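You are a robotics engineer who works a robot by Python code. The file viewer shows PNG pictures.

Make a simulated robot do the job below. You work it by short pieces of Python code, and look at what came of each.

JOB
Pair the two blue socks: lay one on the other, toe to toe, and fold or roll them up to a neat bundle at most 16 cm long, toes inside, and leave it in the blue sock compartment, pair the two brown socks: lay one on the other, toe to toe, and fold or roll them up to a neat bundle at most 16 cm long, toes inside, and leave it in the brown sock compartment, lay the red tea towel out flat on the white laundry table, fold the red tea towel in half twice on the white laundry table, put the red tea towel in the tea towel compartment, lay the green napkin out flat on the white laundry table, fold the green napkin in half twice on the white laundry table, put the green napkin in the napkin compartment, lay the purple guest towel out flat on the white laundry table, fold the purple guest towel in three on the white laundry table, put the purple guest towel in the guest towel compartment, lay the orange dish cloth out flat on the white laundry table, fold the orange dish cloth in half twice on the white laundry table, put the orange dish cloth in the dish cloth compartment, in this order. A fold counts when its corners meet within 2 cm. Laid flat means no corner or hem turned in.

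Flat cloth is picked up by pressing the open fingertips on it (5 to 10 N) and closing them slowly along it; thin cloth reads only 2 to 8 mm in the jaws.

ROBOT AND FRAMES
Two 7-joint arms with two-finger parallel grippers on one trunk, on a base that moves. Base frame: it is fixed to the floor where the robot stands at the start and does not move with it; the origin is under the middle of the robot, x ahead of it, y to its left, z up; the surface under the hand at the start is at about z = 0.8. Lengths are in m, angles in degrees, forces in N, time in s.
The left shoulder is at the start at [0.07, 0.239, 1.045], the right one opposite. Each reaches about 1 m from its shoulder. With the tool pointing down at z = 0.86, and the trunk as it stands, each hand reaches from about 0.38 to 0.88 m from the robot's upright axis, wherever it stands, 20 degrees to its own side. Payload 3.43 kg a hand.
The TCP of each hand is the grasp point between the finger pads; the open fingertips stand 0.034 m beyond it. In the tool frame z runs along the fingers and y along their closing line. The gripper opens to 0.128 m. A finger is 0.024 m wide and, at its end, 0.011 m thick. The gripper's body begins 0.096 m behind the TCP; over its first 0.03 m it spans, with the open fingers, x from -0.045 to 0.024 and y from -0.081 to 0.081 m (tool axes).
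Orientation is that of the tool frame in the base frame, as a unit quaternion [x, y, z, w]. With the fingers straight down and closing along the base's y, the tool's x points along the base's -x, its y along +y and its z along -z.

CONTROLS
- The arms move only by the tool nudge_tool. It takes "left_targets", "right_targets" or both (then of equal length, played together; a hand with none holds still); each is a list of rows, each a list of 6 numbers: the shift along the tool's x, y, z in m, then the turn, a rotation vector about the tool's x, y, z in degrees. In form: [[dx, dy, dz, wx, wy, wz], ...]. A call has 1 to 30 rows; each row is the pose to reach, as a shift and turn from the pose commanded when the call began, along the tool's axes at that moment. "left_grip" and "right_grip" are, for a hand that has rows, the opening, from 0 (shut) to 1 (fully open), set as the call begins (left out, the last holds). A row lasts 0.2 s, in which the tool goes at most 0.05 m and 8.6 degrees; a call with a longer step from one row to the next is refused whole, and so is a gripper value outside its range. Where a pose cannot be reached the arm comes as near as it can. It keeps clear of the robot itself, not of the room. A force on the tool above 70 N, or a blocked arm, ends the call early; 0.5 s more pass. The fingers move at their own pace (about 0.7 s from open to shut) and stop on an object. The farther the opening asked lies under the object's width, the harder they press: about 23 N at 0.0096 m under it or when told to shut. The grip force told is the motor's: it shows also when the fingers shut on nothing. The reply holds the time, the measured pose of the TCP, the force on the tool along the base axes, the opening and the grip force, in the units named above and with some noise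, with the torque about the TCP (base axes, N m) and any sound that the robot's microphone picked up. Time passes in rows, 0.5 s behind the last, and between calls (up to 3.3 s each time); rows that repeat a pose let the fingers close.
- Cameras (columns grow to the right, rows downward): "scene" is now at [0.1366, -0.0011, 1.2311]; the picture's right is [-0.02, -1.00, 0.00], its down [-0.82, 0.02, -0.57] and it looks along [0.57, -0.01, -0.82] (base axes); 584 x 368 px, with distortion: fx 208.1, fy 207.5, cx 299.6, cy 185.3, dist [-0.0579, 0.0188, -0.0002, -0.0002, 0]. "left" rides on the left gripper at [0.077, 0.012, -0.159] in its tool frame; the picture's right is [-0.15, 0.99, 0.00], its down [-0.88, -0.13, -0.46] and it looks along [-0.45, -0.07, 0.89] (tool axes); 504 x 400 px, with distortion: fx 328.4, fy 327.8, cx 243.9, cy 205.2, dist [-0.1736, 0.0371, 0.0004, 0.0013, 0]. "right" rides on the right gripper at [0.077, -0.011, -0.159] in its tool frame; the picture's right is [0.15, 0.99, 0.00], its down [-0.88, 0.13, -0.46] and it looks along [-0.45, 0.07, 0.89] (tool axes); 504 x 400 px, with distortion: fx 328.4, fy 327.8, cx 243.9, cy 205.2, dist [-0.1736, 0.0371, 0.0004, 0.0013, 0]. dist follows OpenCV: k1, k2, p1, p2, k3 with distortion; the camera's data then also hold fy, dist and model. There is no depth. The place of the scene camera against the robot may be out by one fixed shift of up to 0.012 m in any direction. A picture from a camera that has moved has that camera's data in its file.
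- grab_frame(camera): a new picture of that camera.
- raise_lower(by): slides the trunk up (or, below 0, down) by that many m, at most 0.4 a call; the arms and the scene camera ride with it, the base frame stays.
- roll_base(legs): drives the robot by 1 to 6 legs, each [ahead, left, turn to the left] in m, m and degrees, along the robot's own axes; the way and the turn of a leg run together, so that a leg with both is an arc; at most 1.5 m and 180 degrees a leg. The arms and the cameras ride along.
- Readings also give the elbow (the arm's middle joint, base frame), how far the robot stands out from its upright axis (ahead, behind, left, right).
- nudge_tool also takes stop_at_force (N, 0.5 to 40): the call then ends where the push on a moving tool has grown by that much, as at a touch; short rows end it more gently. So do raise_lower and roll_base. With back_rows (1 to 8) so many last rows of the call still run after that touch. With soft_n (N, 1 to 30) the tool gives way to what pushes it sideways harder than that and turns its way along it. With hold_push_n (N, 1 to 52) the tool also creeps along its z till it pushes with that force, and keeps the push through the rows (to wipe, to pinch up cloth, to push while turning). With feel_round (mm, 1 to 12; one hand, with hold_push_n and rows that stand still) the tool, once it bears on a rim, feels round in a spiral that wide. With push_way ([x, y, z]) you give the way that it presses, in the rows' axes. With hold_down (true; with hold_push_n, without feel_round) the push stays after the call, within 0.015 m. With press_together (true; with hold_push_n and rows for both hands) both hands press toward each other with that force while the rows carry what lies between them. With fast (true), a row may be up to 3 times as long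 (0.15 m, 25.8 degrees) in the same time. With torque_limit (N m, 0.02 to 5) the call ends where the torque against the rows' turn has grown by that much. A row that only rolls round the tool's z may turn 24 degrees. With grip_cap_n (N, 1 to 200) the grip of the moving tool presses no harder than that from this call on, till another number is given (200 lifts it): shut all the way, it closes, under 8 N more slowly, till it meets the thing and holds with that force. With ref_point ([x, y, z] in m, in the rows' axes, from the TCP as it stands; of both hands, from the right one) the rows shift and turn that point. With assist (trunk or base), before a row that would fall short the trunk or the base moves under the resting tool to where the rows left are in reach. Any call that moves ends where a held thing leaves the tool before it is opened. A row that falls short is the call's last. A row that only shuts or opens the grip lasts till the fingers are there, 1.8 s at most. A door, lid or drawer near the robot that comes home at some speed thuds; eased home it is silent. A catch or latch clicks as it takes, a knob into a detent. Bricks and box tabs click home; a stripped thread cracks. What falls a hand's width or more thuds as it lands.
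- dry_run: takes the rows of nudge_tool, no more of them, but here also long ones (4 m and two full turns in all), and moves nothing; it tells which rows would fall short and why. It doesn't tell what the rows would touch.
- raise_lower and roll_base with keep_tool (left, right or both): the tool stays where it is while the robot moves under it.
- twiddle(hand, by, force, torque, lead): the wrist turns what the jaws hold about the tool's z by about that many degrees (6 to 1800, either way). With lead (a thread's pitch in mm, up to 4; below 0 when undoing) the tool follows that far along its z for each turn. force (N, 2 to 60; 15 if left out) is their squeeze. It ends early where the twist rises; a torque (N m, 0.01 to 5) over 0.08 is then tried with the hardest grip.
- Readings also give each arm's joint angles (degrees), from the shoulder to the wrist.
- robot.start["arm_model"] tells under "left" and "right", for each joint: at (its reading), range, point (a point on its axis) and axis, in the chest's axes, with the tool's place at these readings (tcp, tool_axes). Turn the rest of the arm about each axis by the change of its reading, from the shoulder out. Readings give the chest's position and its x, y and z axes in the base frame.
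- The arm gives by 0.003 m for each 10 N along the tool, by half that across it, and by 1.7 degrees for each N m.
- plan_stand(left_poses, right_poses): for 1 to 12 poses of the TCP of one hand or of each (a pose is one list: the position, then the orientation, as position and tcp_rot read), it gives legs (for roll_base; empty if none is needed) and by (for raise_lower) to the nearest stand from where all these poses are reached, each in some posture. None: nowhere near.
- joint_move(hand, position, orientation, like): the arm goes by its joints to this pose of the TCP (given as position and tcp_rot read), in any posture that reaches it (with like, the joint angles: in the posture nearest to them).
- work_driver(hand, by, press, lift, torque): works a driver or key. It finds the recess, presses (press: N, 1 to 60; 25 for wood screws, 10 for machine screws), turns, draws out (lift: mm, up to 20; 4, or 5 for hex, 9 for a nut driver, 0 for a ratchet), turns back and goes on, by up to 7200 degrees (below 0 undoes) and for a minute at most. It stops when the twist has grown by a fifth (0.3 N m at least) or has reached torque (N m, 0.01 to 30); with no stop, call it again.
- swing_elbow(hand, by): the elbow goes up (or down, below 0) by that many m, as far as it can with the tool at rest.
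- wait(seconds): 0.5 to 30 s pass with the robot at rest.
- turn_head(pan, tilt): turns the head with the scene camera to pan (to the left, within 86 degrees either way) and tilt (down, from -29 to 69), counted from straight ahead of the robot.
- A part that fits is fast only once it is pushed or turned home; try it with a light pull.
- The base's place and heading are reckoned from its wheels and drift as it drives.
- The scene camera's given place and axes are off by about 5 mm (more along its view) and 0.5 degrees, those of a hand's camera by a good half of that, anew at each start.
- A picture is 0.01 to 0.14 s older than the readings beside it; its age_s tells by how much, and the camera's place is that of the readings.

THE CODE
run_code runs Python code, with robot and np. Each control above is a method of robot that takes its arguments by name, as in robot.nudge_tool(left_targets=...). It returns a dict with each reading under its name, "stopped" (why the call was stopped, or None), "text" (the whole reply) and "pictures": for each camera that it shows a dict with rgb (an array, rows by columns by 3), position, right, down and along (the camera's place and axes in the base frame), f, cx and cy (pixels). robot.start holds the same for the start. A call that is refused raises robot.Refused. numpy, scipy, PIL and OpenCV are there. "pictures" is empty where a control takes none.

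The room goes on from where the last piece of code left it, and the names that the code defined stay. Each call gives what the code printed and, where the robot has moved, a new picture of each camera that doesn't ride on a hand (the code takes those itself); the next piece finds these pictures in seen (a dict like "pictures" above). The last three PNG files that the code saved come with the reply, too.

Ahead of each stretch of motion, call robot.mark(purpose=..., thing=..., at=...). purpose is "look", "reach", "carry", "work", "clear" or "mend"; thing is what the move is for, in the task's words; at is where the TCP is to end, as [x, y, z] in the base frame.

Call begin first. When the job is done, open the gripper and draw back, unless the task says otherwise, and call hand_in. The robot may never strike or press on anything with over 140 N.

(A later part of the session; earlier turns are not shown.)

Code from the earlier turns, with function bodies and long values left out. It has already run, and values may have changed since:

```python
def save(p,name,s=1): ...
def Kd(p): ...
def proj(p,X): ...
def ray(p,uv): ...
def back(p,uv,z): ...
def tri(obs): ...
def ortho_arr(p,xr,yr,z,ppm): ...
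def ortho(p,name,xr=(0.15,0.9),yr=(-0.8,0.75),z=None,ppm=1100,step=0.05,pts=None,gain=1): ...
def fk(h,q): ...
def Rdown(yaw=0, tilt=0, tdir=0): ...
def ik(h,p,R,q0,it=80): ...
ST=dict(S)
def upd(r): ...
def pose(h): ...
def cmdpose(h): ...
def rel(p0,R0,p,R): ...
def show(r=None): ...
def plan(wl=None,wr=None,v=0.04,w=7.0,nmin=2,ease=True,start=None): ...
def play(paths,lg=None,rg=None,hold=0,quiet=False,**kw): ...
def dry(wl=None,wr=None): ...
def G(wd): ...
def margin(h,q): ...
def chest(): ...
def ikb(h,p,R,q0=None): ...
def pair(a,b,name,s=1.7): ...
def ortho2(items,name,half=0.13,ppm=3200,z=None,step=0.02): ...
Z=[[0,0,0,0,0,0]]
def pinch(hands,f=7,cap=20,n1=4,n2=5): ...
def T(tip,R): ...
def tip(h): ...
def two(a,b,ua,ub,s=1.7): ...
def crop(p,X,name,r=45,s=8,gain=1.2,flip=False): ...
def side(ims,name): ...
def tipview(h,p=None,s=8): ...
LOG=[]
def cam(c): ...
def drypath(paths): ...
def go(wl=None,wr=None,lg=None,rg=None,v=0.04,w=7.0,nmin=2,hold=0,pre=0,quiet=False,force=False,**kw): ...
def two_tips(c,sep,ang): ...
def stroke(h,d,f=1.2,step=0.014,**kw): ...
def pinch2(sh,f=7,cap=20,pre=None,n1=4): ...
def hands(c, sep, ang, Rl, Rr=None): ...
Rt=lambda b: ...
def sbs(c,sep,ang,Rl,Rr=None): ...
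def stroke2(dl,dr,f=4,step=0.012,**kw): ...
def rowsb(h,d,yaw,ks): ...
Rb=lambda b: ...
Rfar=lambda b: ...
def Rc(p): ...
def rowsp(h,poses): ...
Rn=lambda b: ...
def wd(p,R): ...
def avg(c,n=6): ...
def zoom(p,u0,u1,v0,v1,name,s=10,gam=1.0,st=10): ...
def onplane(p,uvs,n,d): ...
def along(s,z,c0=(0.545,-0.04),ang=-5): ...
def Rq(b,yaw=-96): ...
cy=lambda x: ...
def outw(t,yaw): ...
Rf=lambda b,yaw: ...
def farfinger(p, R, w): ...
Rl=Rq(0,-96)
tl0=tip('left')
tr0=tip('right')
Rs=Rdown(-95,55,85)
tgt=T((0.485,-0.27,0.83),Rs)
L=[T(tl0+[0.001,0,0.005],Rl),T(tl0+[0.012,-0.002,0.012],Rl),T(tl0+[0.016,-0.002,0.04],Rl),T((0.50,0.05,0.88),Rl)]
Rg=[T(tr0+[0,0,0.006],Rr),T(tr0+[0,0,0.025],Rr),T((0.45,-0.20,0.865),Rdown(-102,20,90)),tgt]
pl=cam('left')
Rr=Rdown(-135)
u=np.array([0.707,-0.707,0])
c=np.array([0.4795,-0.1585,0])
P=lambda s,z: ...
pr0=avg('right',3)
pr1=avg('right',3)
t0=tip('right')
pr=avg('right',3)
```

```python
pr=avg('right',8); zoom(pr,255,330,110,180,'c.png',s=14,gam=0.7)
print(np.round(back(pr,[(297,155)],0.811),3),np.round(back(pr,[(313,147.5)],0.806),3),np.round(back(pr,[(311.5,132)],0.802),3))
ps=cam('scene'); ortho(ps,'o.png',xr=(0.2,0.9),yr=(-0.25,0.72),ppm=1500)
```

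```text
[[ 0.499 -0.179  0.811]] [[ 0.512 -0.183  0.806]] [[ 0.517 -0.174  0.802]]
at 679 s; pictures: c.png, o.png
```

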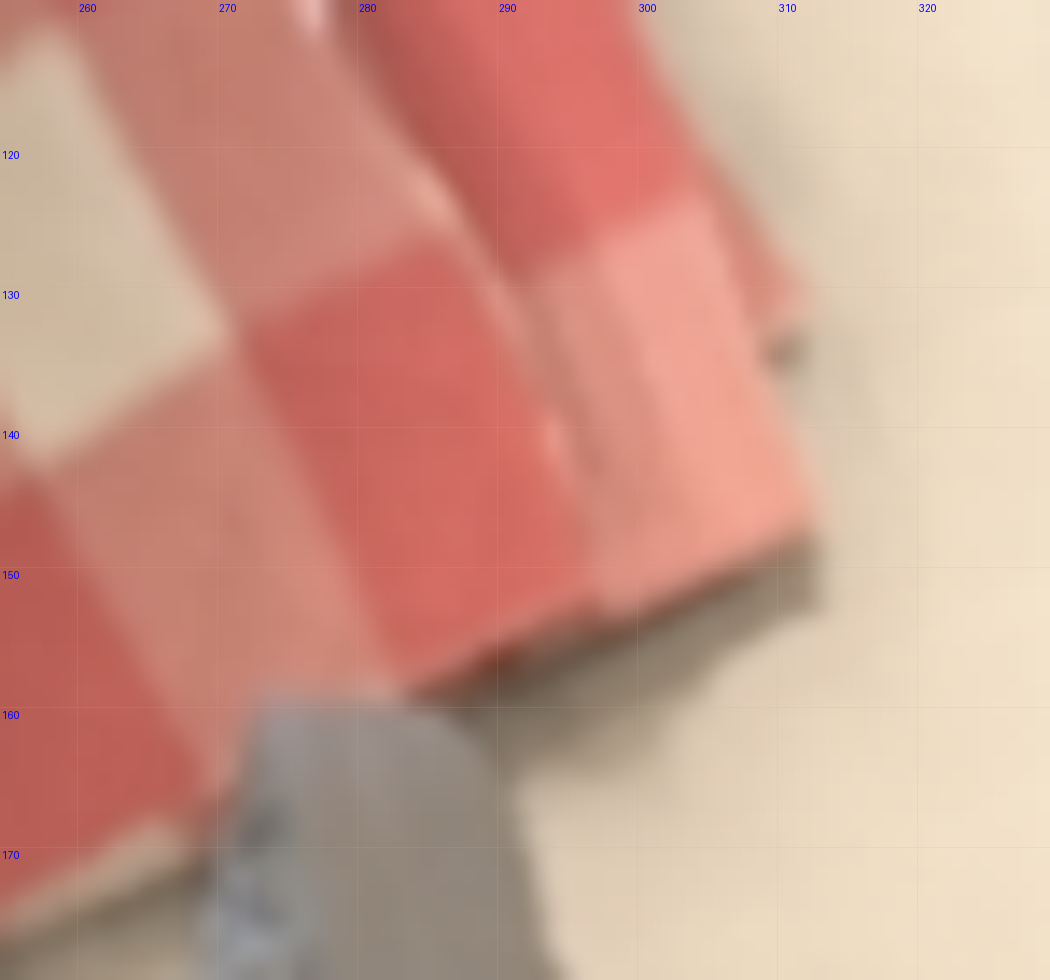

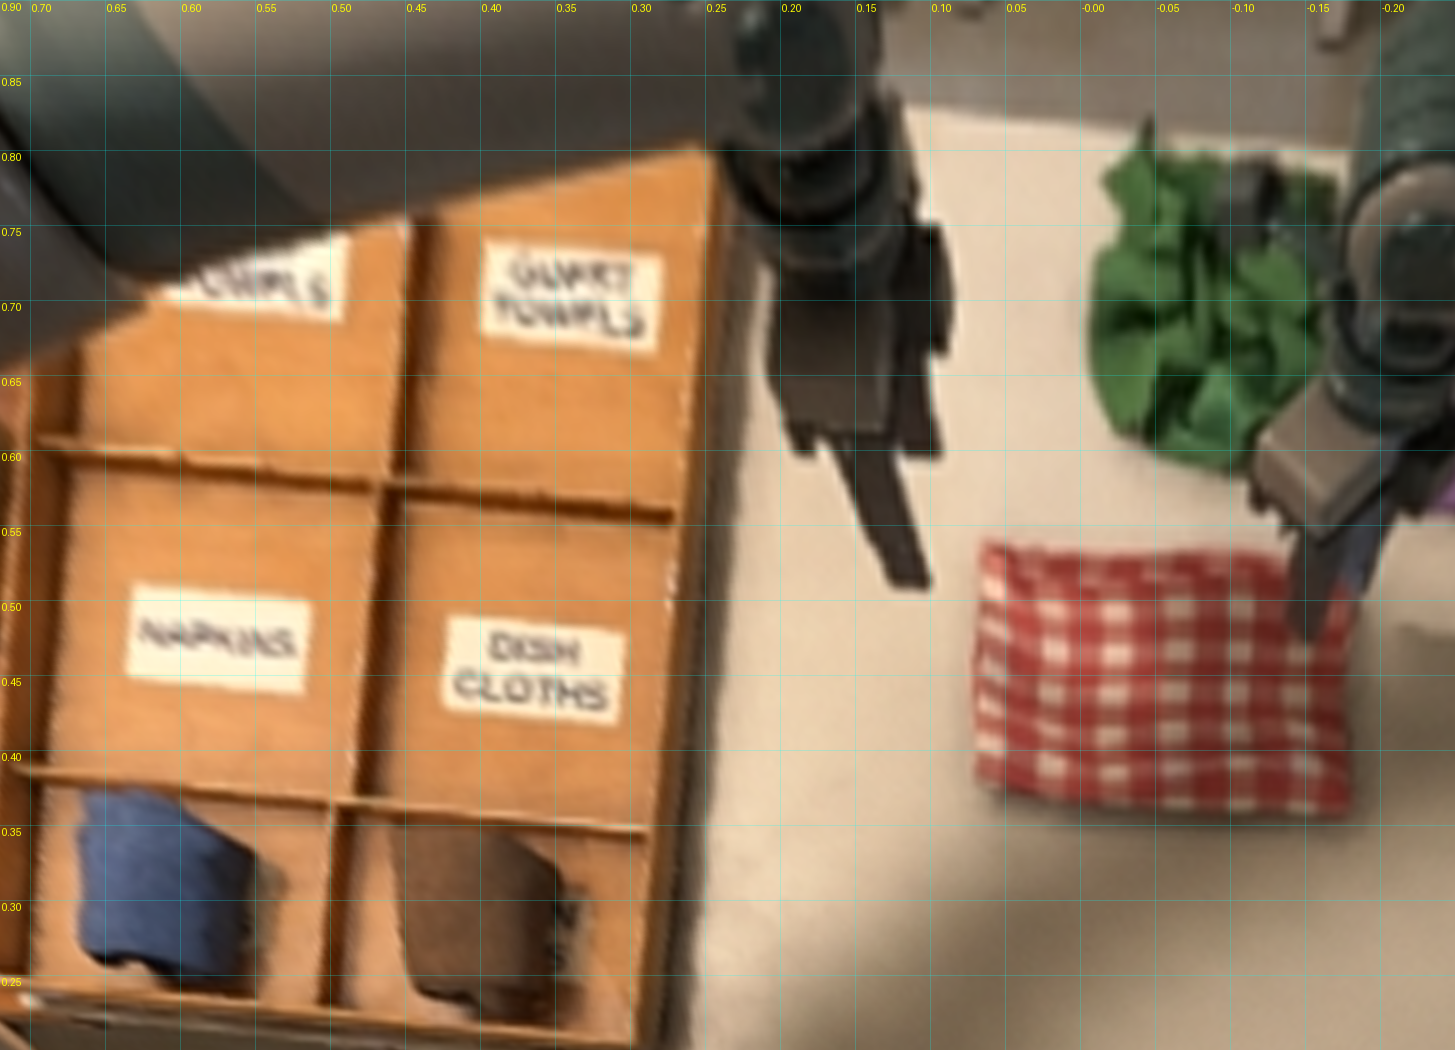

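```python
Rr=Rq(6,-94); w=0.04
robot.mark(purpose='work',thing='red tea towel',at=[0.494,-0.158,0.839])
r=go(None,[farfinger((0.508,-0.16,0.845),Rq(5,-105),w),farfinger((0.5105,-0.160,0.825),Rr,w),farfinger((0.5105,-0.160,0.806),Rr,w)],rg=G(w),v=0.02,w=8,quiet=True)
r=upd(robot.nudge_tool(right_targets=Z*3,hold_push_n=4)); print(ST['right_position'],ST['right_contact_force'],ST['right_torque'])
pr0=avg('right',3)
r=upd(robot.nudge_tool(right_targets=rowsb('right',(0.005,0),0,(1,1,1)),hold_push_n=4,right_grip=G(0.026),grip_cap_n=20)); print(ST['right_position'],ST['right_contact_force'],ST['right_torque'])
pr=avg('right',3); side([zoom(pr0,170,320,70,220,None,s=6,gam=0.75),zoom(pr,170,320,70,220,None,s=6,gam=0.75)],'c.png')
```

```text
[0.494, -0.1582, 0.8393] [-0.5, 0.0, 4.1] [-0.02, -0.02, 0.01]
[0.4977, -0.1579, 0.8381] [-0.7, -1.3, 4.6] [-0.01, 0.01, -0.04]
at 683 s; pictures: scene, c.png
```

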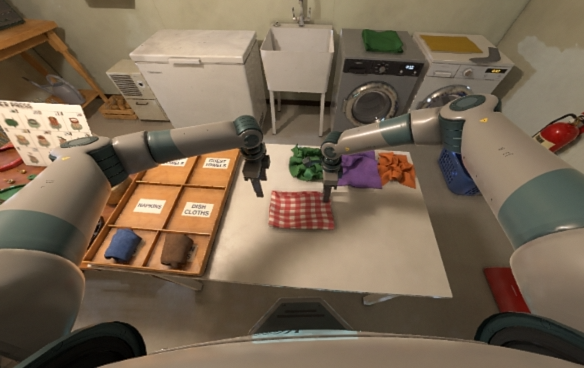

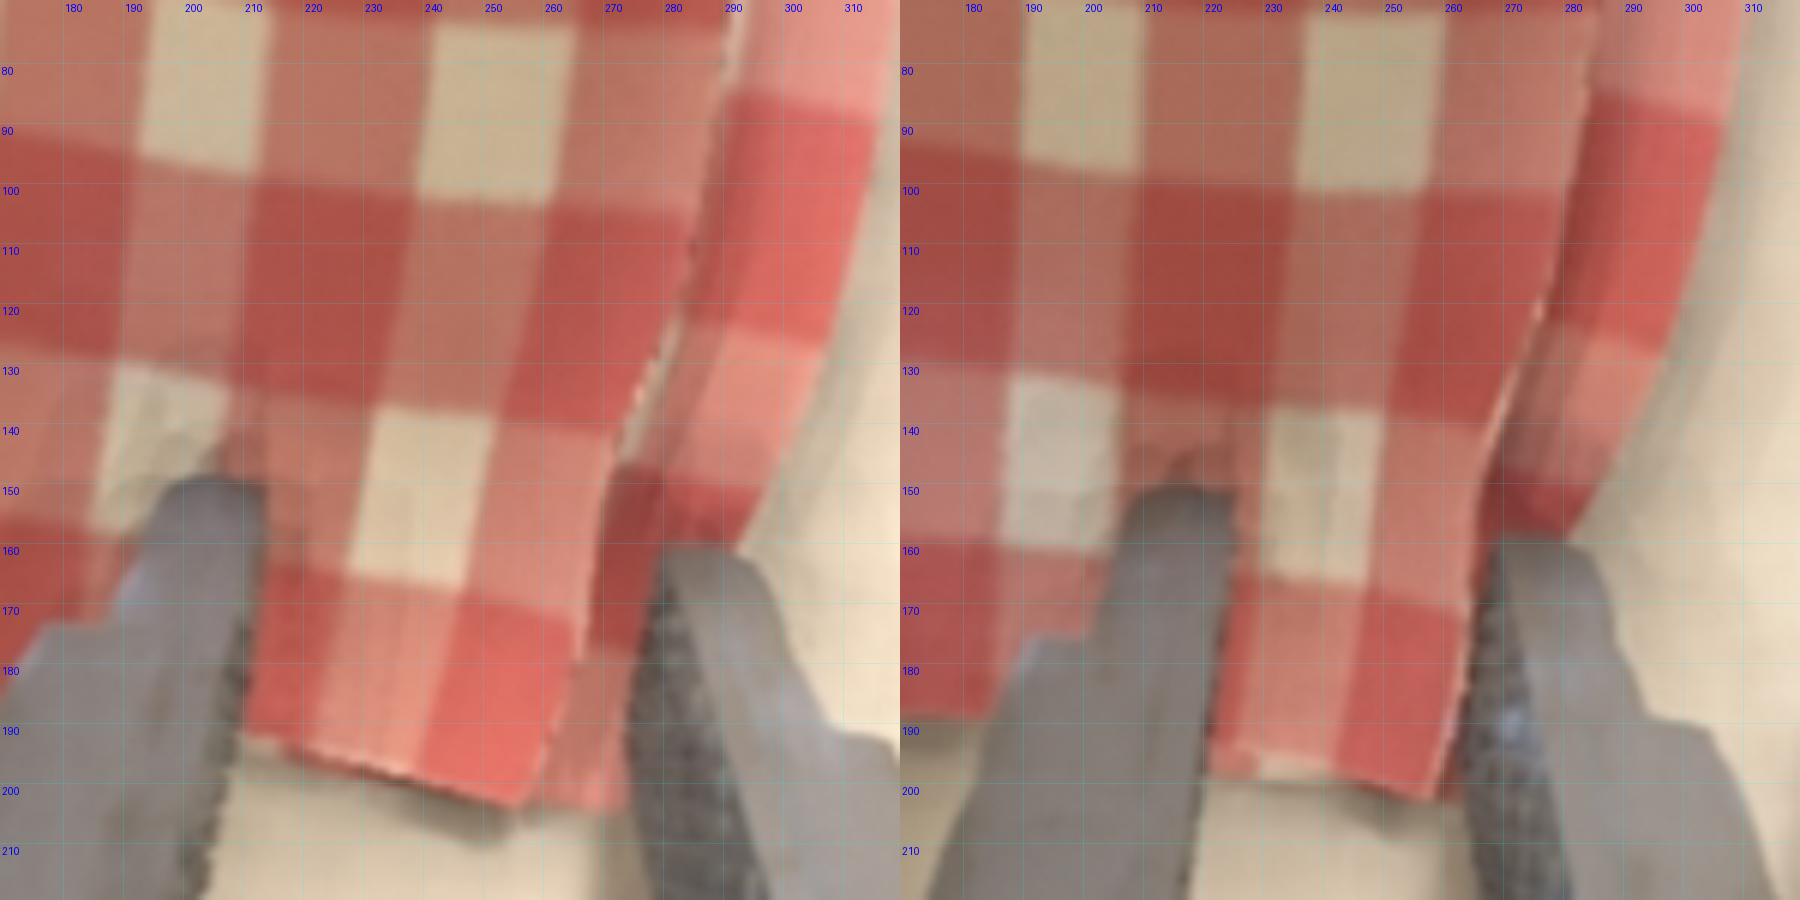

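```python
tr0=tip('right'); tgt=T((0.485,-0.27,0.83),Rs)
robot.mark(purpose='look',thing='red tea towel',at=[float(v) for v in tgt[0]])
r=go(None,[T(tr0+[0.002,0,0.012],Rr),T(tr0+[0.0,0.004,0.05],Rr)],v=0.02,quiet=True)
pr0=avg('right',4)
r=go(None,[T((0.485,-0.22,0.86),Rdown(-95,28,85)),tgt],v=0.035,w=8)
pr=avg('right',6); side([zoom(pr0,220,300,110,190,None,s=10,gam=0.7),zoom(pr,220,300,50,130,None,s=10,gam=0.65)],'c.png')
```

```text
t 687.3 stopped: None | chest [-0.0842, -0.0511, 1.3581] base [-0.0885, -0.0508, -0.4]
  left [0.4902, 0.0886, 0.9261] q [0.742, 0.67, 0.001, 0.0] F [-0.5, 0.7, 0.9] w 0.0636 gf 0.1 J [68.1, 32.1, -88.7, 99.2, 69.7, -82.7, -27.3]
  right [0.484, -0.2987, 0.8493] q [0.655, 0.597, 0.341, -0.313] F [0.4, 0.2, 0.7] w 0.0261 gf 0.0 J [48.4, 51.2, -82.7, 76.7, -42.2, 46.5, -100.5]
  >> right joints allow a turn about the tool's z of: [310.0, -80.0]
at 687 s; pictures: scene, c.png
```

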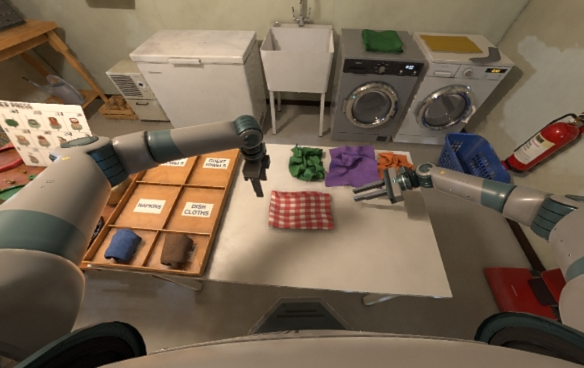

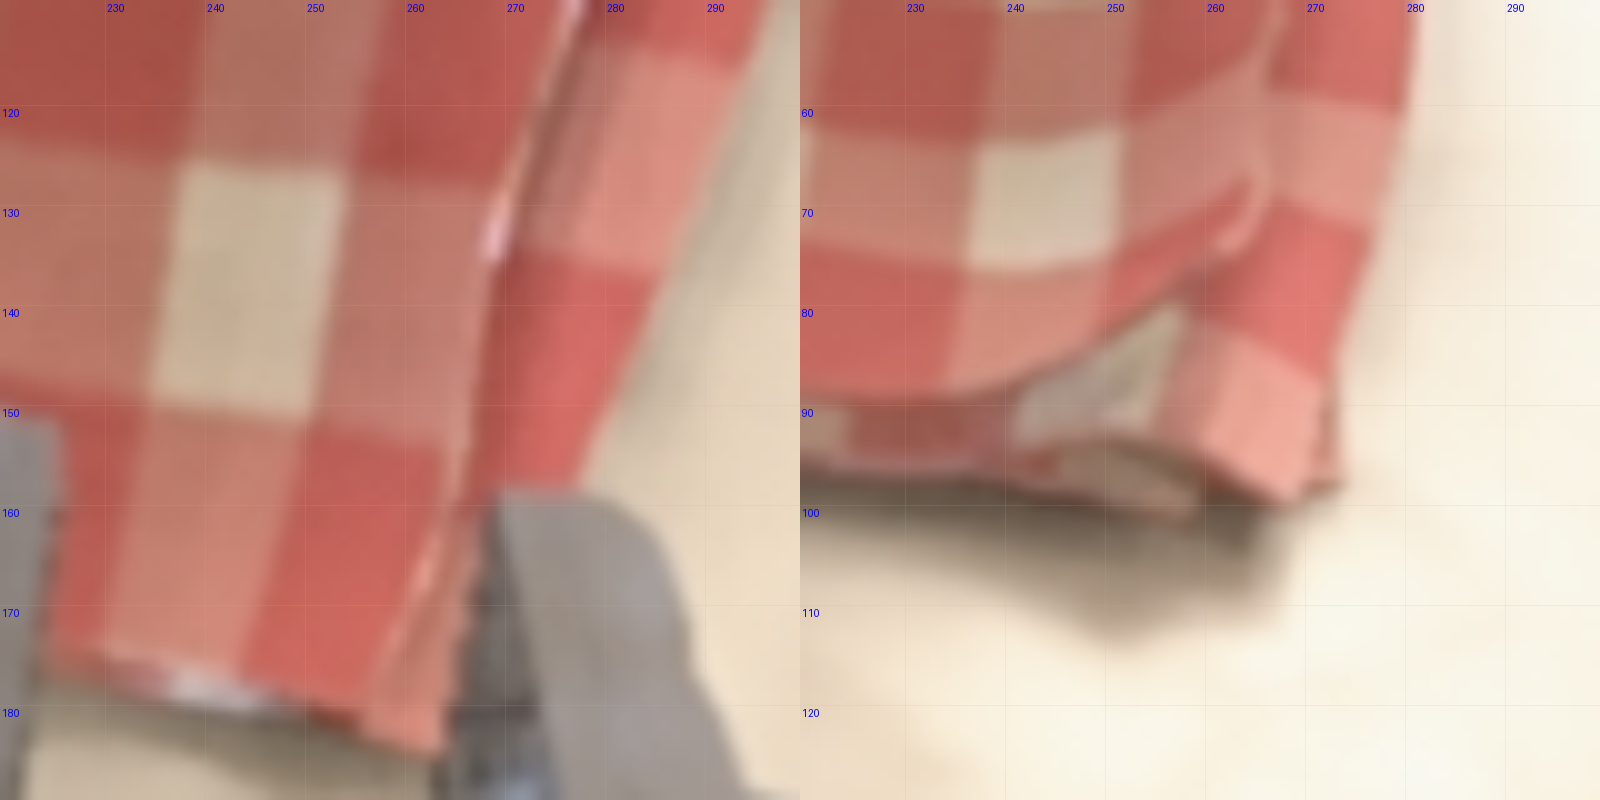

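```python
oA=tri([(pr0,(256,181)),(pr,(261.5,75))]); iA=tri([(pr0,(264,185)),(pr,(269,100))]); B=back(pr,[(259,101),(274,98)],0.803)
print(oA,iA,np.round(B,3))
Cs=np.array([oA[0],iA[0],B[0],B[1]]); print(np.round(np.linalg.norm(Cs[:,None]-Cs[None],axis=2),3))
```

```text
(array([ 0.50174006, -0.17185325,  0.82506173]), [0.0, 0.0]) (array([ 0.50927145, -0.18207418,  0.80775336]), [0.0013, 0.0013]) [[ 0.503 -0.18   0.803]
 [ 0.516 -0.174  0.803]]
[[0.    0.021 0.023 0.027]
 [0.021 0.    0.008 0.012]
 [0.023 0.008 0.    0.014]
 [0.027 0.012 0.014 0.   ]]
at 687 s; pictures: none, as the robot has not moved
```

```python
Rr=Rq(1,-100); w=0.037
robot.mark(purpose='work',thing='red tea towel',at=[0.483,-0.163,0.838])
r=go(None,[T((0.48,-0.21,0.865),Rdown(-98,22,85)),farfinger((0.492,-0.167,0.845),Rr,w),farfinger((0.494,-0.167,0.828),Rr,w),farfinger((0.5005,-0.167,0.815),Rr,w),farfinger((0.501,-0.167,0.8065),Rr,w)],rg=G(w),v=0.022,w=8,quiet=True)
r=upd(robot.nudge_tool(right_targets=Z*3,hold_push_n=6)); print(ST['right_position'],ST['right_contact_force'],ST['right_torque'])
pr0=avg('right',3); zoom(pr0,170,320,70,220,'c.png',s=6,gam=0.75)
```

```text
[0.4831, -0.1622, 0.8381] [-0.5, 0.0, 6.1] [0.0, 0.0, 0.0]
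at 691 s; pictures: scene, c.png
```

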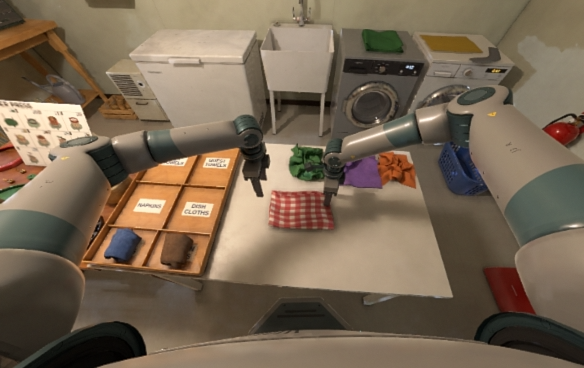

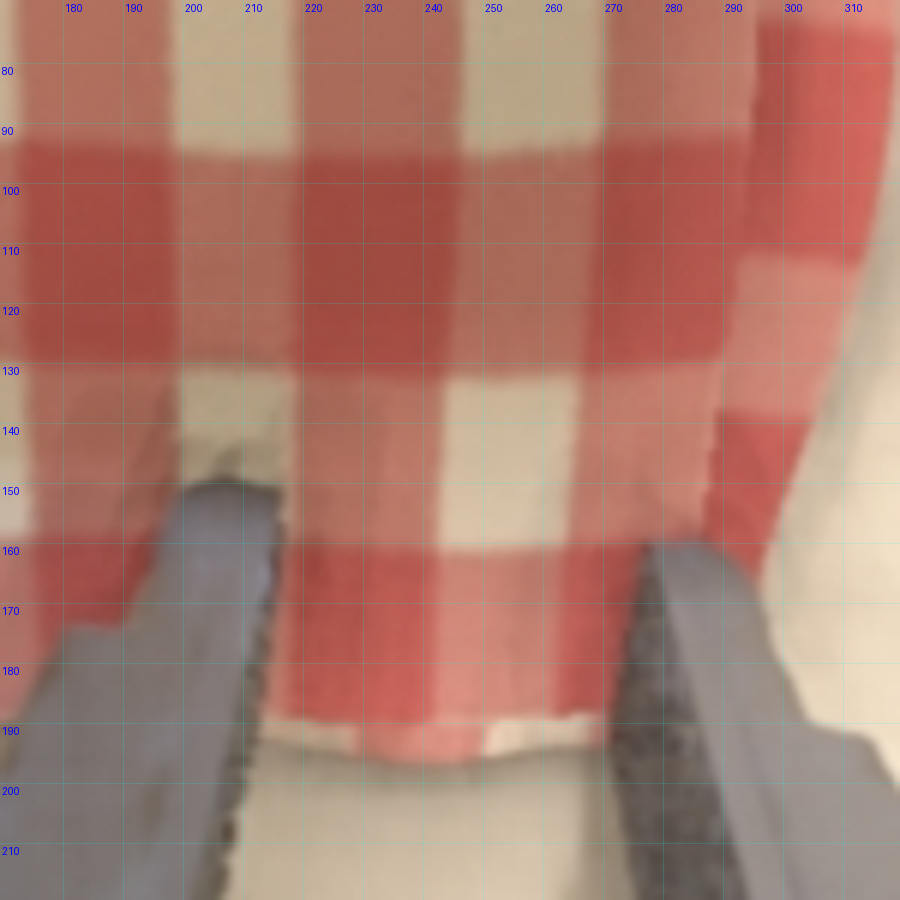

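```python
r=upd(robot.nudge_tool(right_targets=Z*3,hold_push_n=6,right_grip=G(0.016),grip_cap_n=20)); print(ST['right_width'],ST['right_contact_force'])
pr0=avg('right',3)
r=upd(robot.nudge_tool(right_targets=Z*3,hold_push_n=5,right_grip=G(0.039))); print(ST['right_width'],ST['right_contact_force'])
pr1=avg('right',3)
tr0=tip('right')
robot.mark(purpose='look',thing='red tea towel',at=[float(v) for v in tgt[0]])
r=go(None,[T(tr0+[0.0,0,0.012],Rr),T(tr0+[0.0,0.0,0.05],Rr)],v=0.02,quiet=True)
pr2=avg('right',4)
r=go(None,[T((0.485,-0.22,0.86),Rdown(-95,28,85)),tgt],v=0.035,w=8)
pr=avg('right',6); side([zoom(pr0,200,310,110,220,None,s=7,gam=0.7),zoom(pr1,200,310,110,220,None,s=7,gam=0.7)],'d.png'); side([zoom(pr2,220,300,110,190,None,s=10,gam=0.7),zoom(pr,220,300,50,130,None,s=10,gam=0.65)],'c.png')
```

```text
0.0169 [1.8, -0.1, 6.1]
0.038 [-0.7, 1.6, 4.6]
t 697.7 stopped: None | chest [-0.0855, -0.0509, 1.3575] base [-0.0885, -0.0508, -0.4]
  left [0.4899, 0.0884, 0.9257] q [0.742, 0.67, 0.001, 0.0] F [-0.7, 0.4, -1.0] w 0.0636 gf 0.0 J [68.1, 32.1, -88.6, 99.3, 69.8, -82.8, -27.3]
  right [0.4825, -0.2979, 0.8497] q [0.653, 0.599, 0.341, -0.313] F [0.2, 0.0, 0.5] w 0.0388 gf 0.0 J [49.6, 51.3, -84.8, 77.0, -40.6, 45.9, -101.6]
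  >> right joints allow a turn about the tool's z of: [310.0, -80.0]
at 698 s; pictures: scene, d.png, c.png
```

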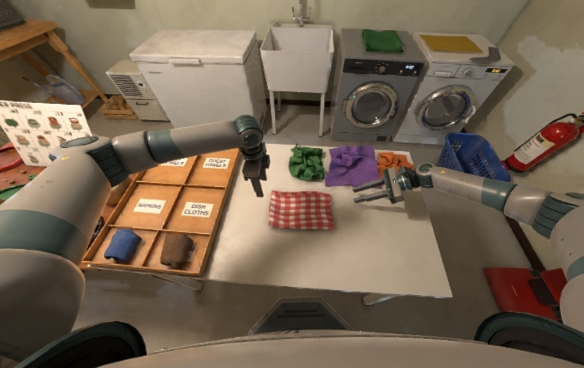

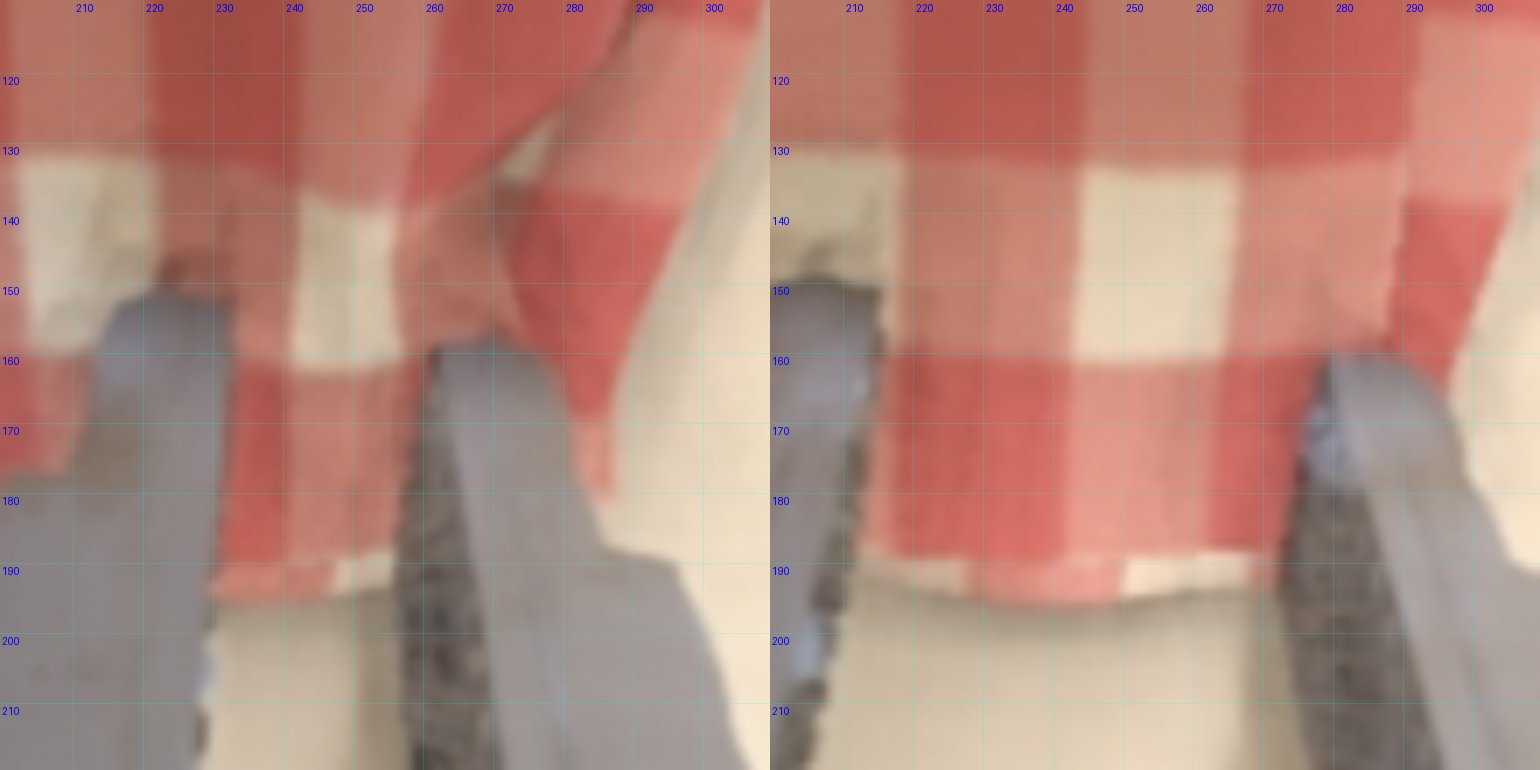

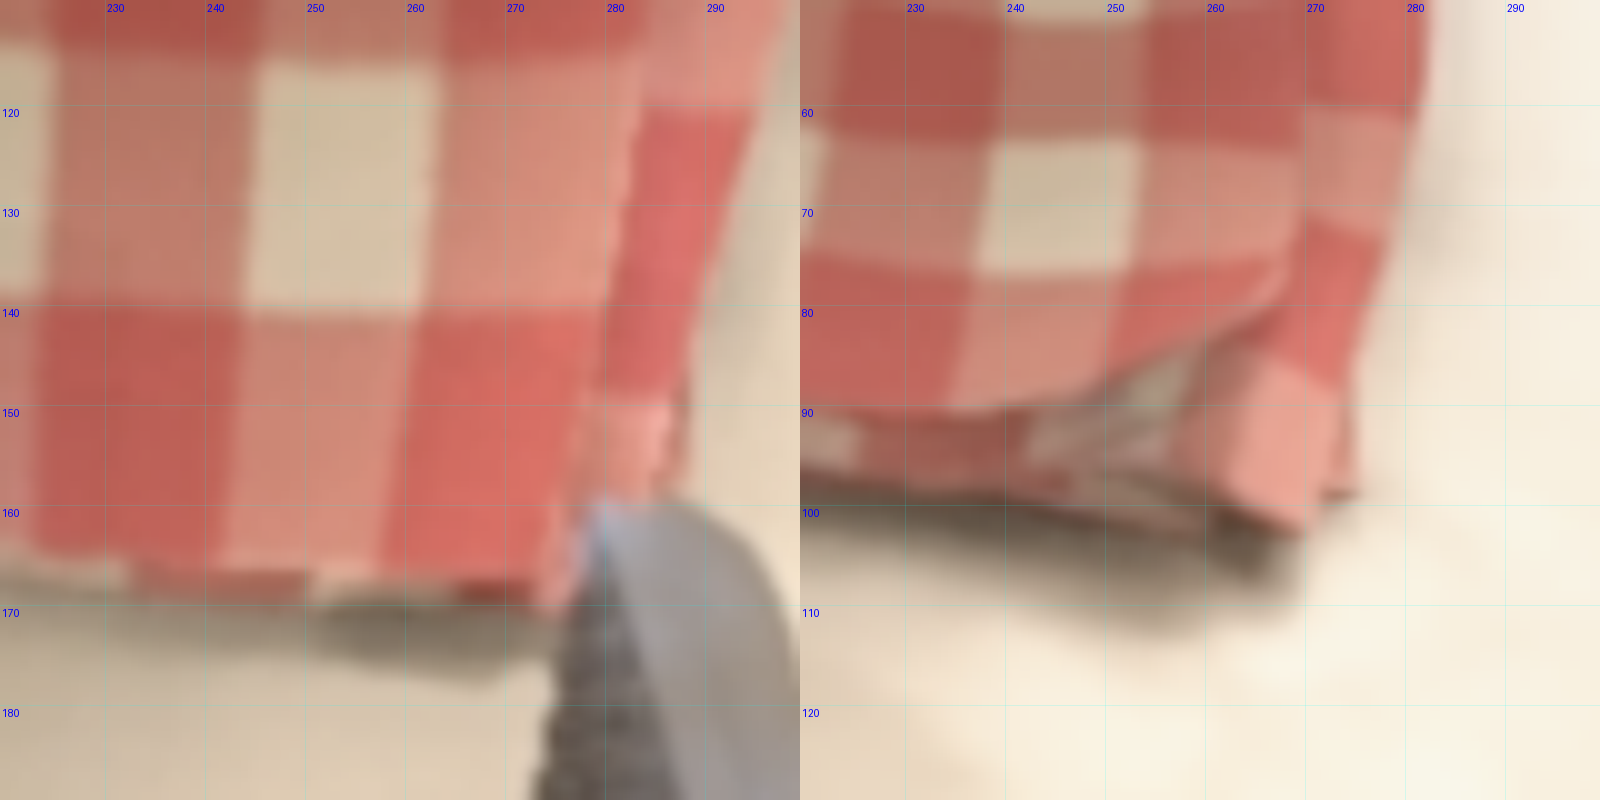

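```python
oA=tri([(pr2,(273,167)),(pr,(266,79.5))]); B=back(pr,[(270,103),(260,103),(275.5,99)],0.803)
print(oA,np.round(B,3))
ref=tri([(pr2,(241.5,166)),(pr,(234,90.5))]); print('hem at check 3',ref)
Cs=np.array([oA[0],B[0],B[1],B[2]]); print(np.round(np.linalg.norm(Cs[:,None]-Cs[None],axis=2),3))
```

```text
(array([ 0.50252186, -0.17272273,  0.82019751]), [0.0014, 0.0014]) [[ 0.51  -0.182  0.803]
 [ 0.501 -0.183  0.803]
 [ 0.515 -0.177  0.803]]
hem at check 3 (array([ 0.47803652, -0.17595698,  0.80784875]), [0.0006, 0.0006])
[[0.    0.021 0.02  0.022]
 [0.021 0.    0.009 0.007]
 [0.02  0.009 0.    0.015]
 [0.022 0.007 0.015 0.   ]]
at 698 s; pictures: none, as the robot has not moved
```

```python
Rr=Rq(1,-112); w=0.036
robot.mark(purpose='work',thing='red tea towel',at=[0.484,-0.16,0.838])
r=go(None,[T((0.48,-0.21,0.865),Rdown(-104,22,85)),farfinger((0.494,-0.166,0.845),Rr,w),farfinger((0.496,-0.167,0.826),Rr,w),farfinger((0.501,-0.169,0.814),Rr,w),farfinger((0.5015,-0.169,0.8065),Rr,w)],rg=G(w),v=0.022,w=8,quiet=True)
r=upd(robot.nudge_tool(right_targets=Z*3,hold_push_n=6)); print(ST['right_position'],ST['right_contact_force'],ST['right_torque'])
pr3=avg('right',3)
r=upd(robot.nudge_tool(right_targets=Z*3,hold_push_n=6,right_grip=G(0.009),grip_cap_n=20)); print(ST['right_width'],ST['right_contact_force'])
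pr0=avg('right',3)
r=upd(robot.nudge_tool(right_targets=Z*3,hold_push_n=5,right_grip=G(0.039))); print(ST['right_width'],ST['right_contact_force'])
pr1=avg('right',3)
tr0=tip('right')
robot.mark(purpose='look',thing='red tea towel',at=[float(v) for v in tgt[0]])
r=go(None,[T(tr0+[0.0,0,0.012],Rr),T(tr0+[0.0,0.0,0.05],Rr)],v=0.02,quiet=True)
pr2=avg('right',4)
r=go(None,[T((0.485,-0.22,0.86),Rdown(-100,28,85)),tgt],v=0.035,w=8)
pr=avg('right',6); side([zoom(q,200,310,110,220,None,s=5,gam=0.7) for q in(pr3,pr0,pr1)],'d.png'); side([zoom(pr2,220,300,110,190,None,s=10,gam=0.7),zoom(pr,220,300,50,130,None,s=10,gam=0.65)],'c.png')
```

```text
[0.4859, -0.1632, 0.8398] [-0.6, 0.4, 5.6] [0.01, 0.02, -0.04]
0.0095 [0.9, -0.4, 6.0]
0.0382 [0.8, 0.2, 4.9]
t 709.0 stopped: None | chest [-0.0854, -0.0505, 1.3548] base [-0.0885, -0.0507, -0.4]
  left [0.4899, 0.0879, 0.9267] q [0.742, 0.67, 0.001, 0.0] F [0.3, -1.0, 0.2] w 0.0636 gf 0.2 J [68.2, 32.1, -88.6, 99.4, 69.8, -82.9, -27.3]
  right [0.4822, -0.2963, 0.851] q [0.654, 0.6, 0.341, -0.308] F [-0.3, 0.3, 0.1] w 0.0385 gf 0.0 J [50.0, 51.8, -85.3, 78.2, -41.1, 44.7, -101.0]
  >> right joints allow a turn about the tool's z of: [320.0, -80.0]
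at 709 s; pictures: scene, d.png, c.png
```

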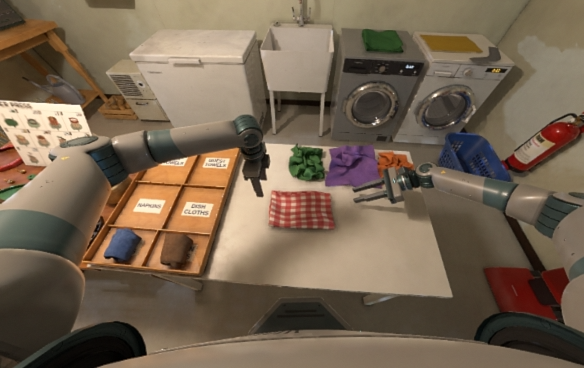

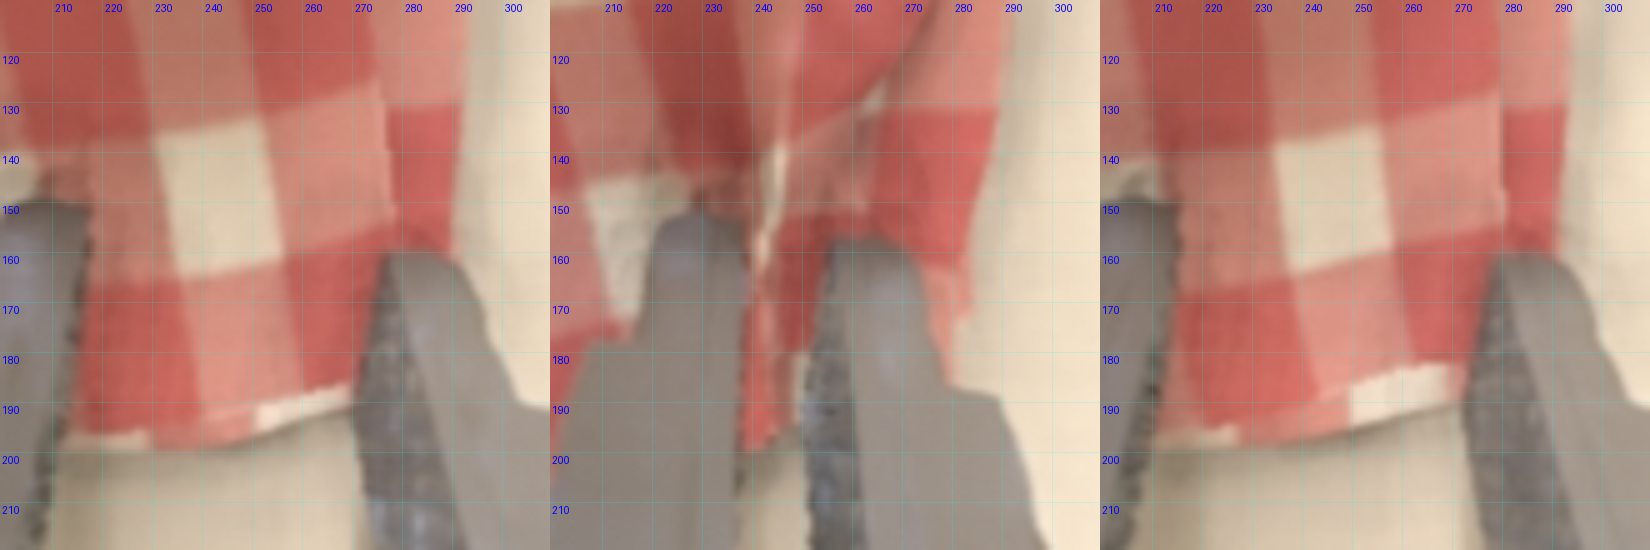

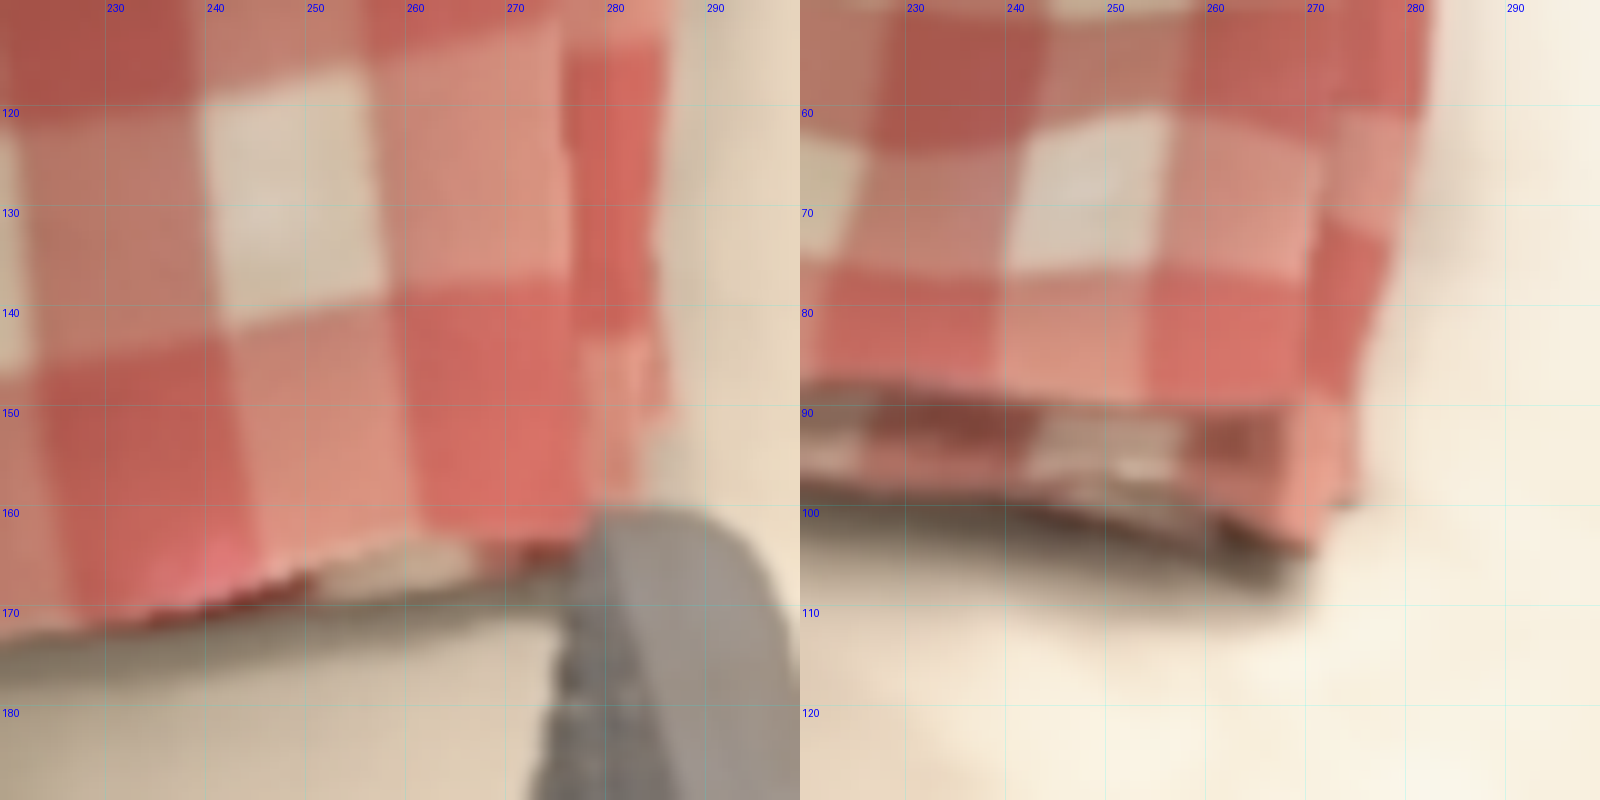

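```python
oA=tri([(pr2,(278,163.5)),(pr,(269,90))]); B=back(pr,[(270.5,104.5),(260.5,104),(275.5,100)],0.803)
print(oA,np.round(B,3))
Cs=np.array([oA[0],B[0],B[1],B[2]]); print(np.round(np.linalg.norm(Cs[:,None]-Cs[None],axis=2),3))
ps=avg('scene',6); ortho(ps,'o.png',xr=(0.3,0.6),yr=(-0.23,0.12),ppm=3000,z=0.808,step=0.02)
pl=cam('left'); save(pl,'h.png',2)
for c,t,p in LOG:
    if c=='scene' and 535<t<537: ortho(p,'o2.png',xr=(0.5,0.92),yr=(0.2,0.75),ppm=2200,z=0.835,step=0.02)
```

```text
(array([ 0.50777559, -0.17615161,  0.81577274]), [0.0002, 0.0002]) [[ 0.512 -0.18   0.803]
 [ 0.503 -0.181  0.803]
 [ 0.516 -0.174  0.803]]
[[0.    0.014 0.014 0.015]
 [0.014 0.    0.009 0.008]
 [0.014 0.009 0.    0.015]
 [0.015 0.008 0.015 0.   ]]
at 709 s; pictures: o.png, h.png, o2.png
```

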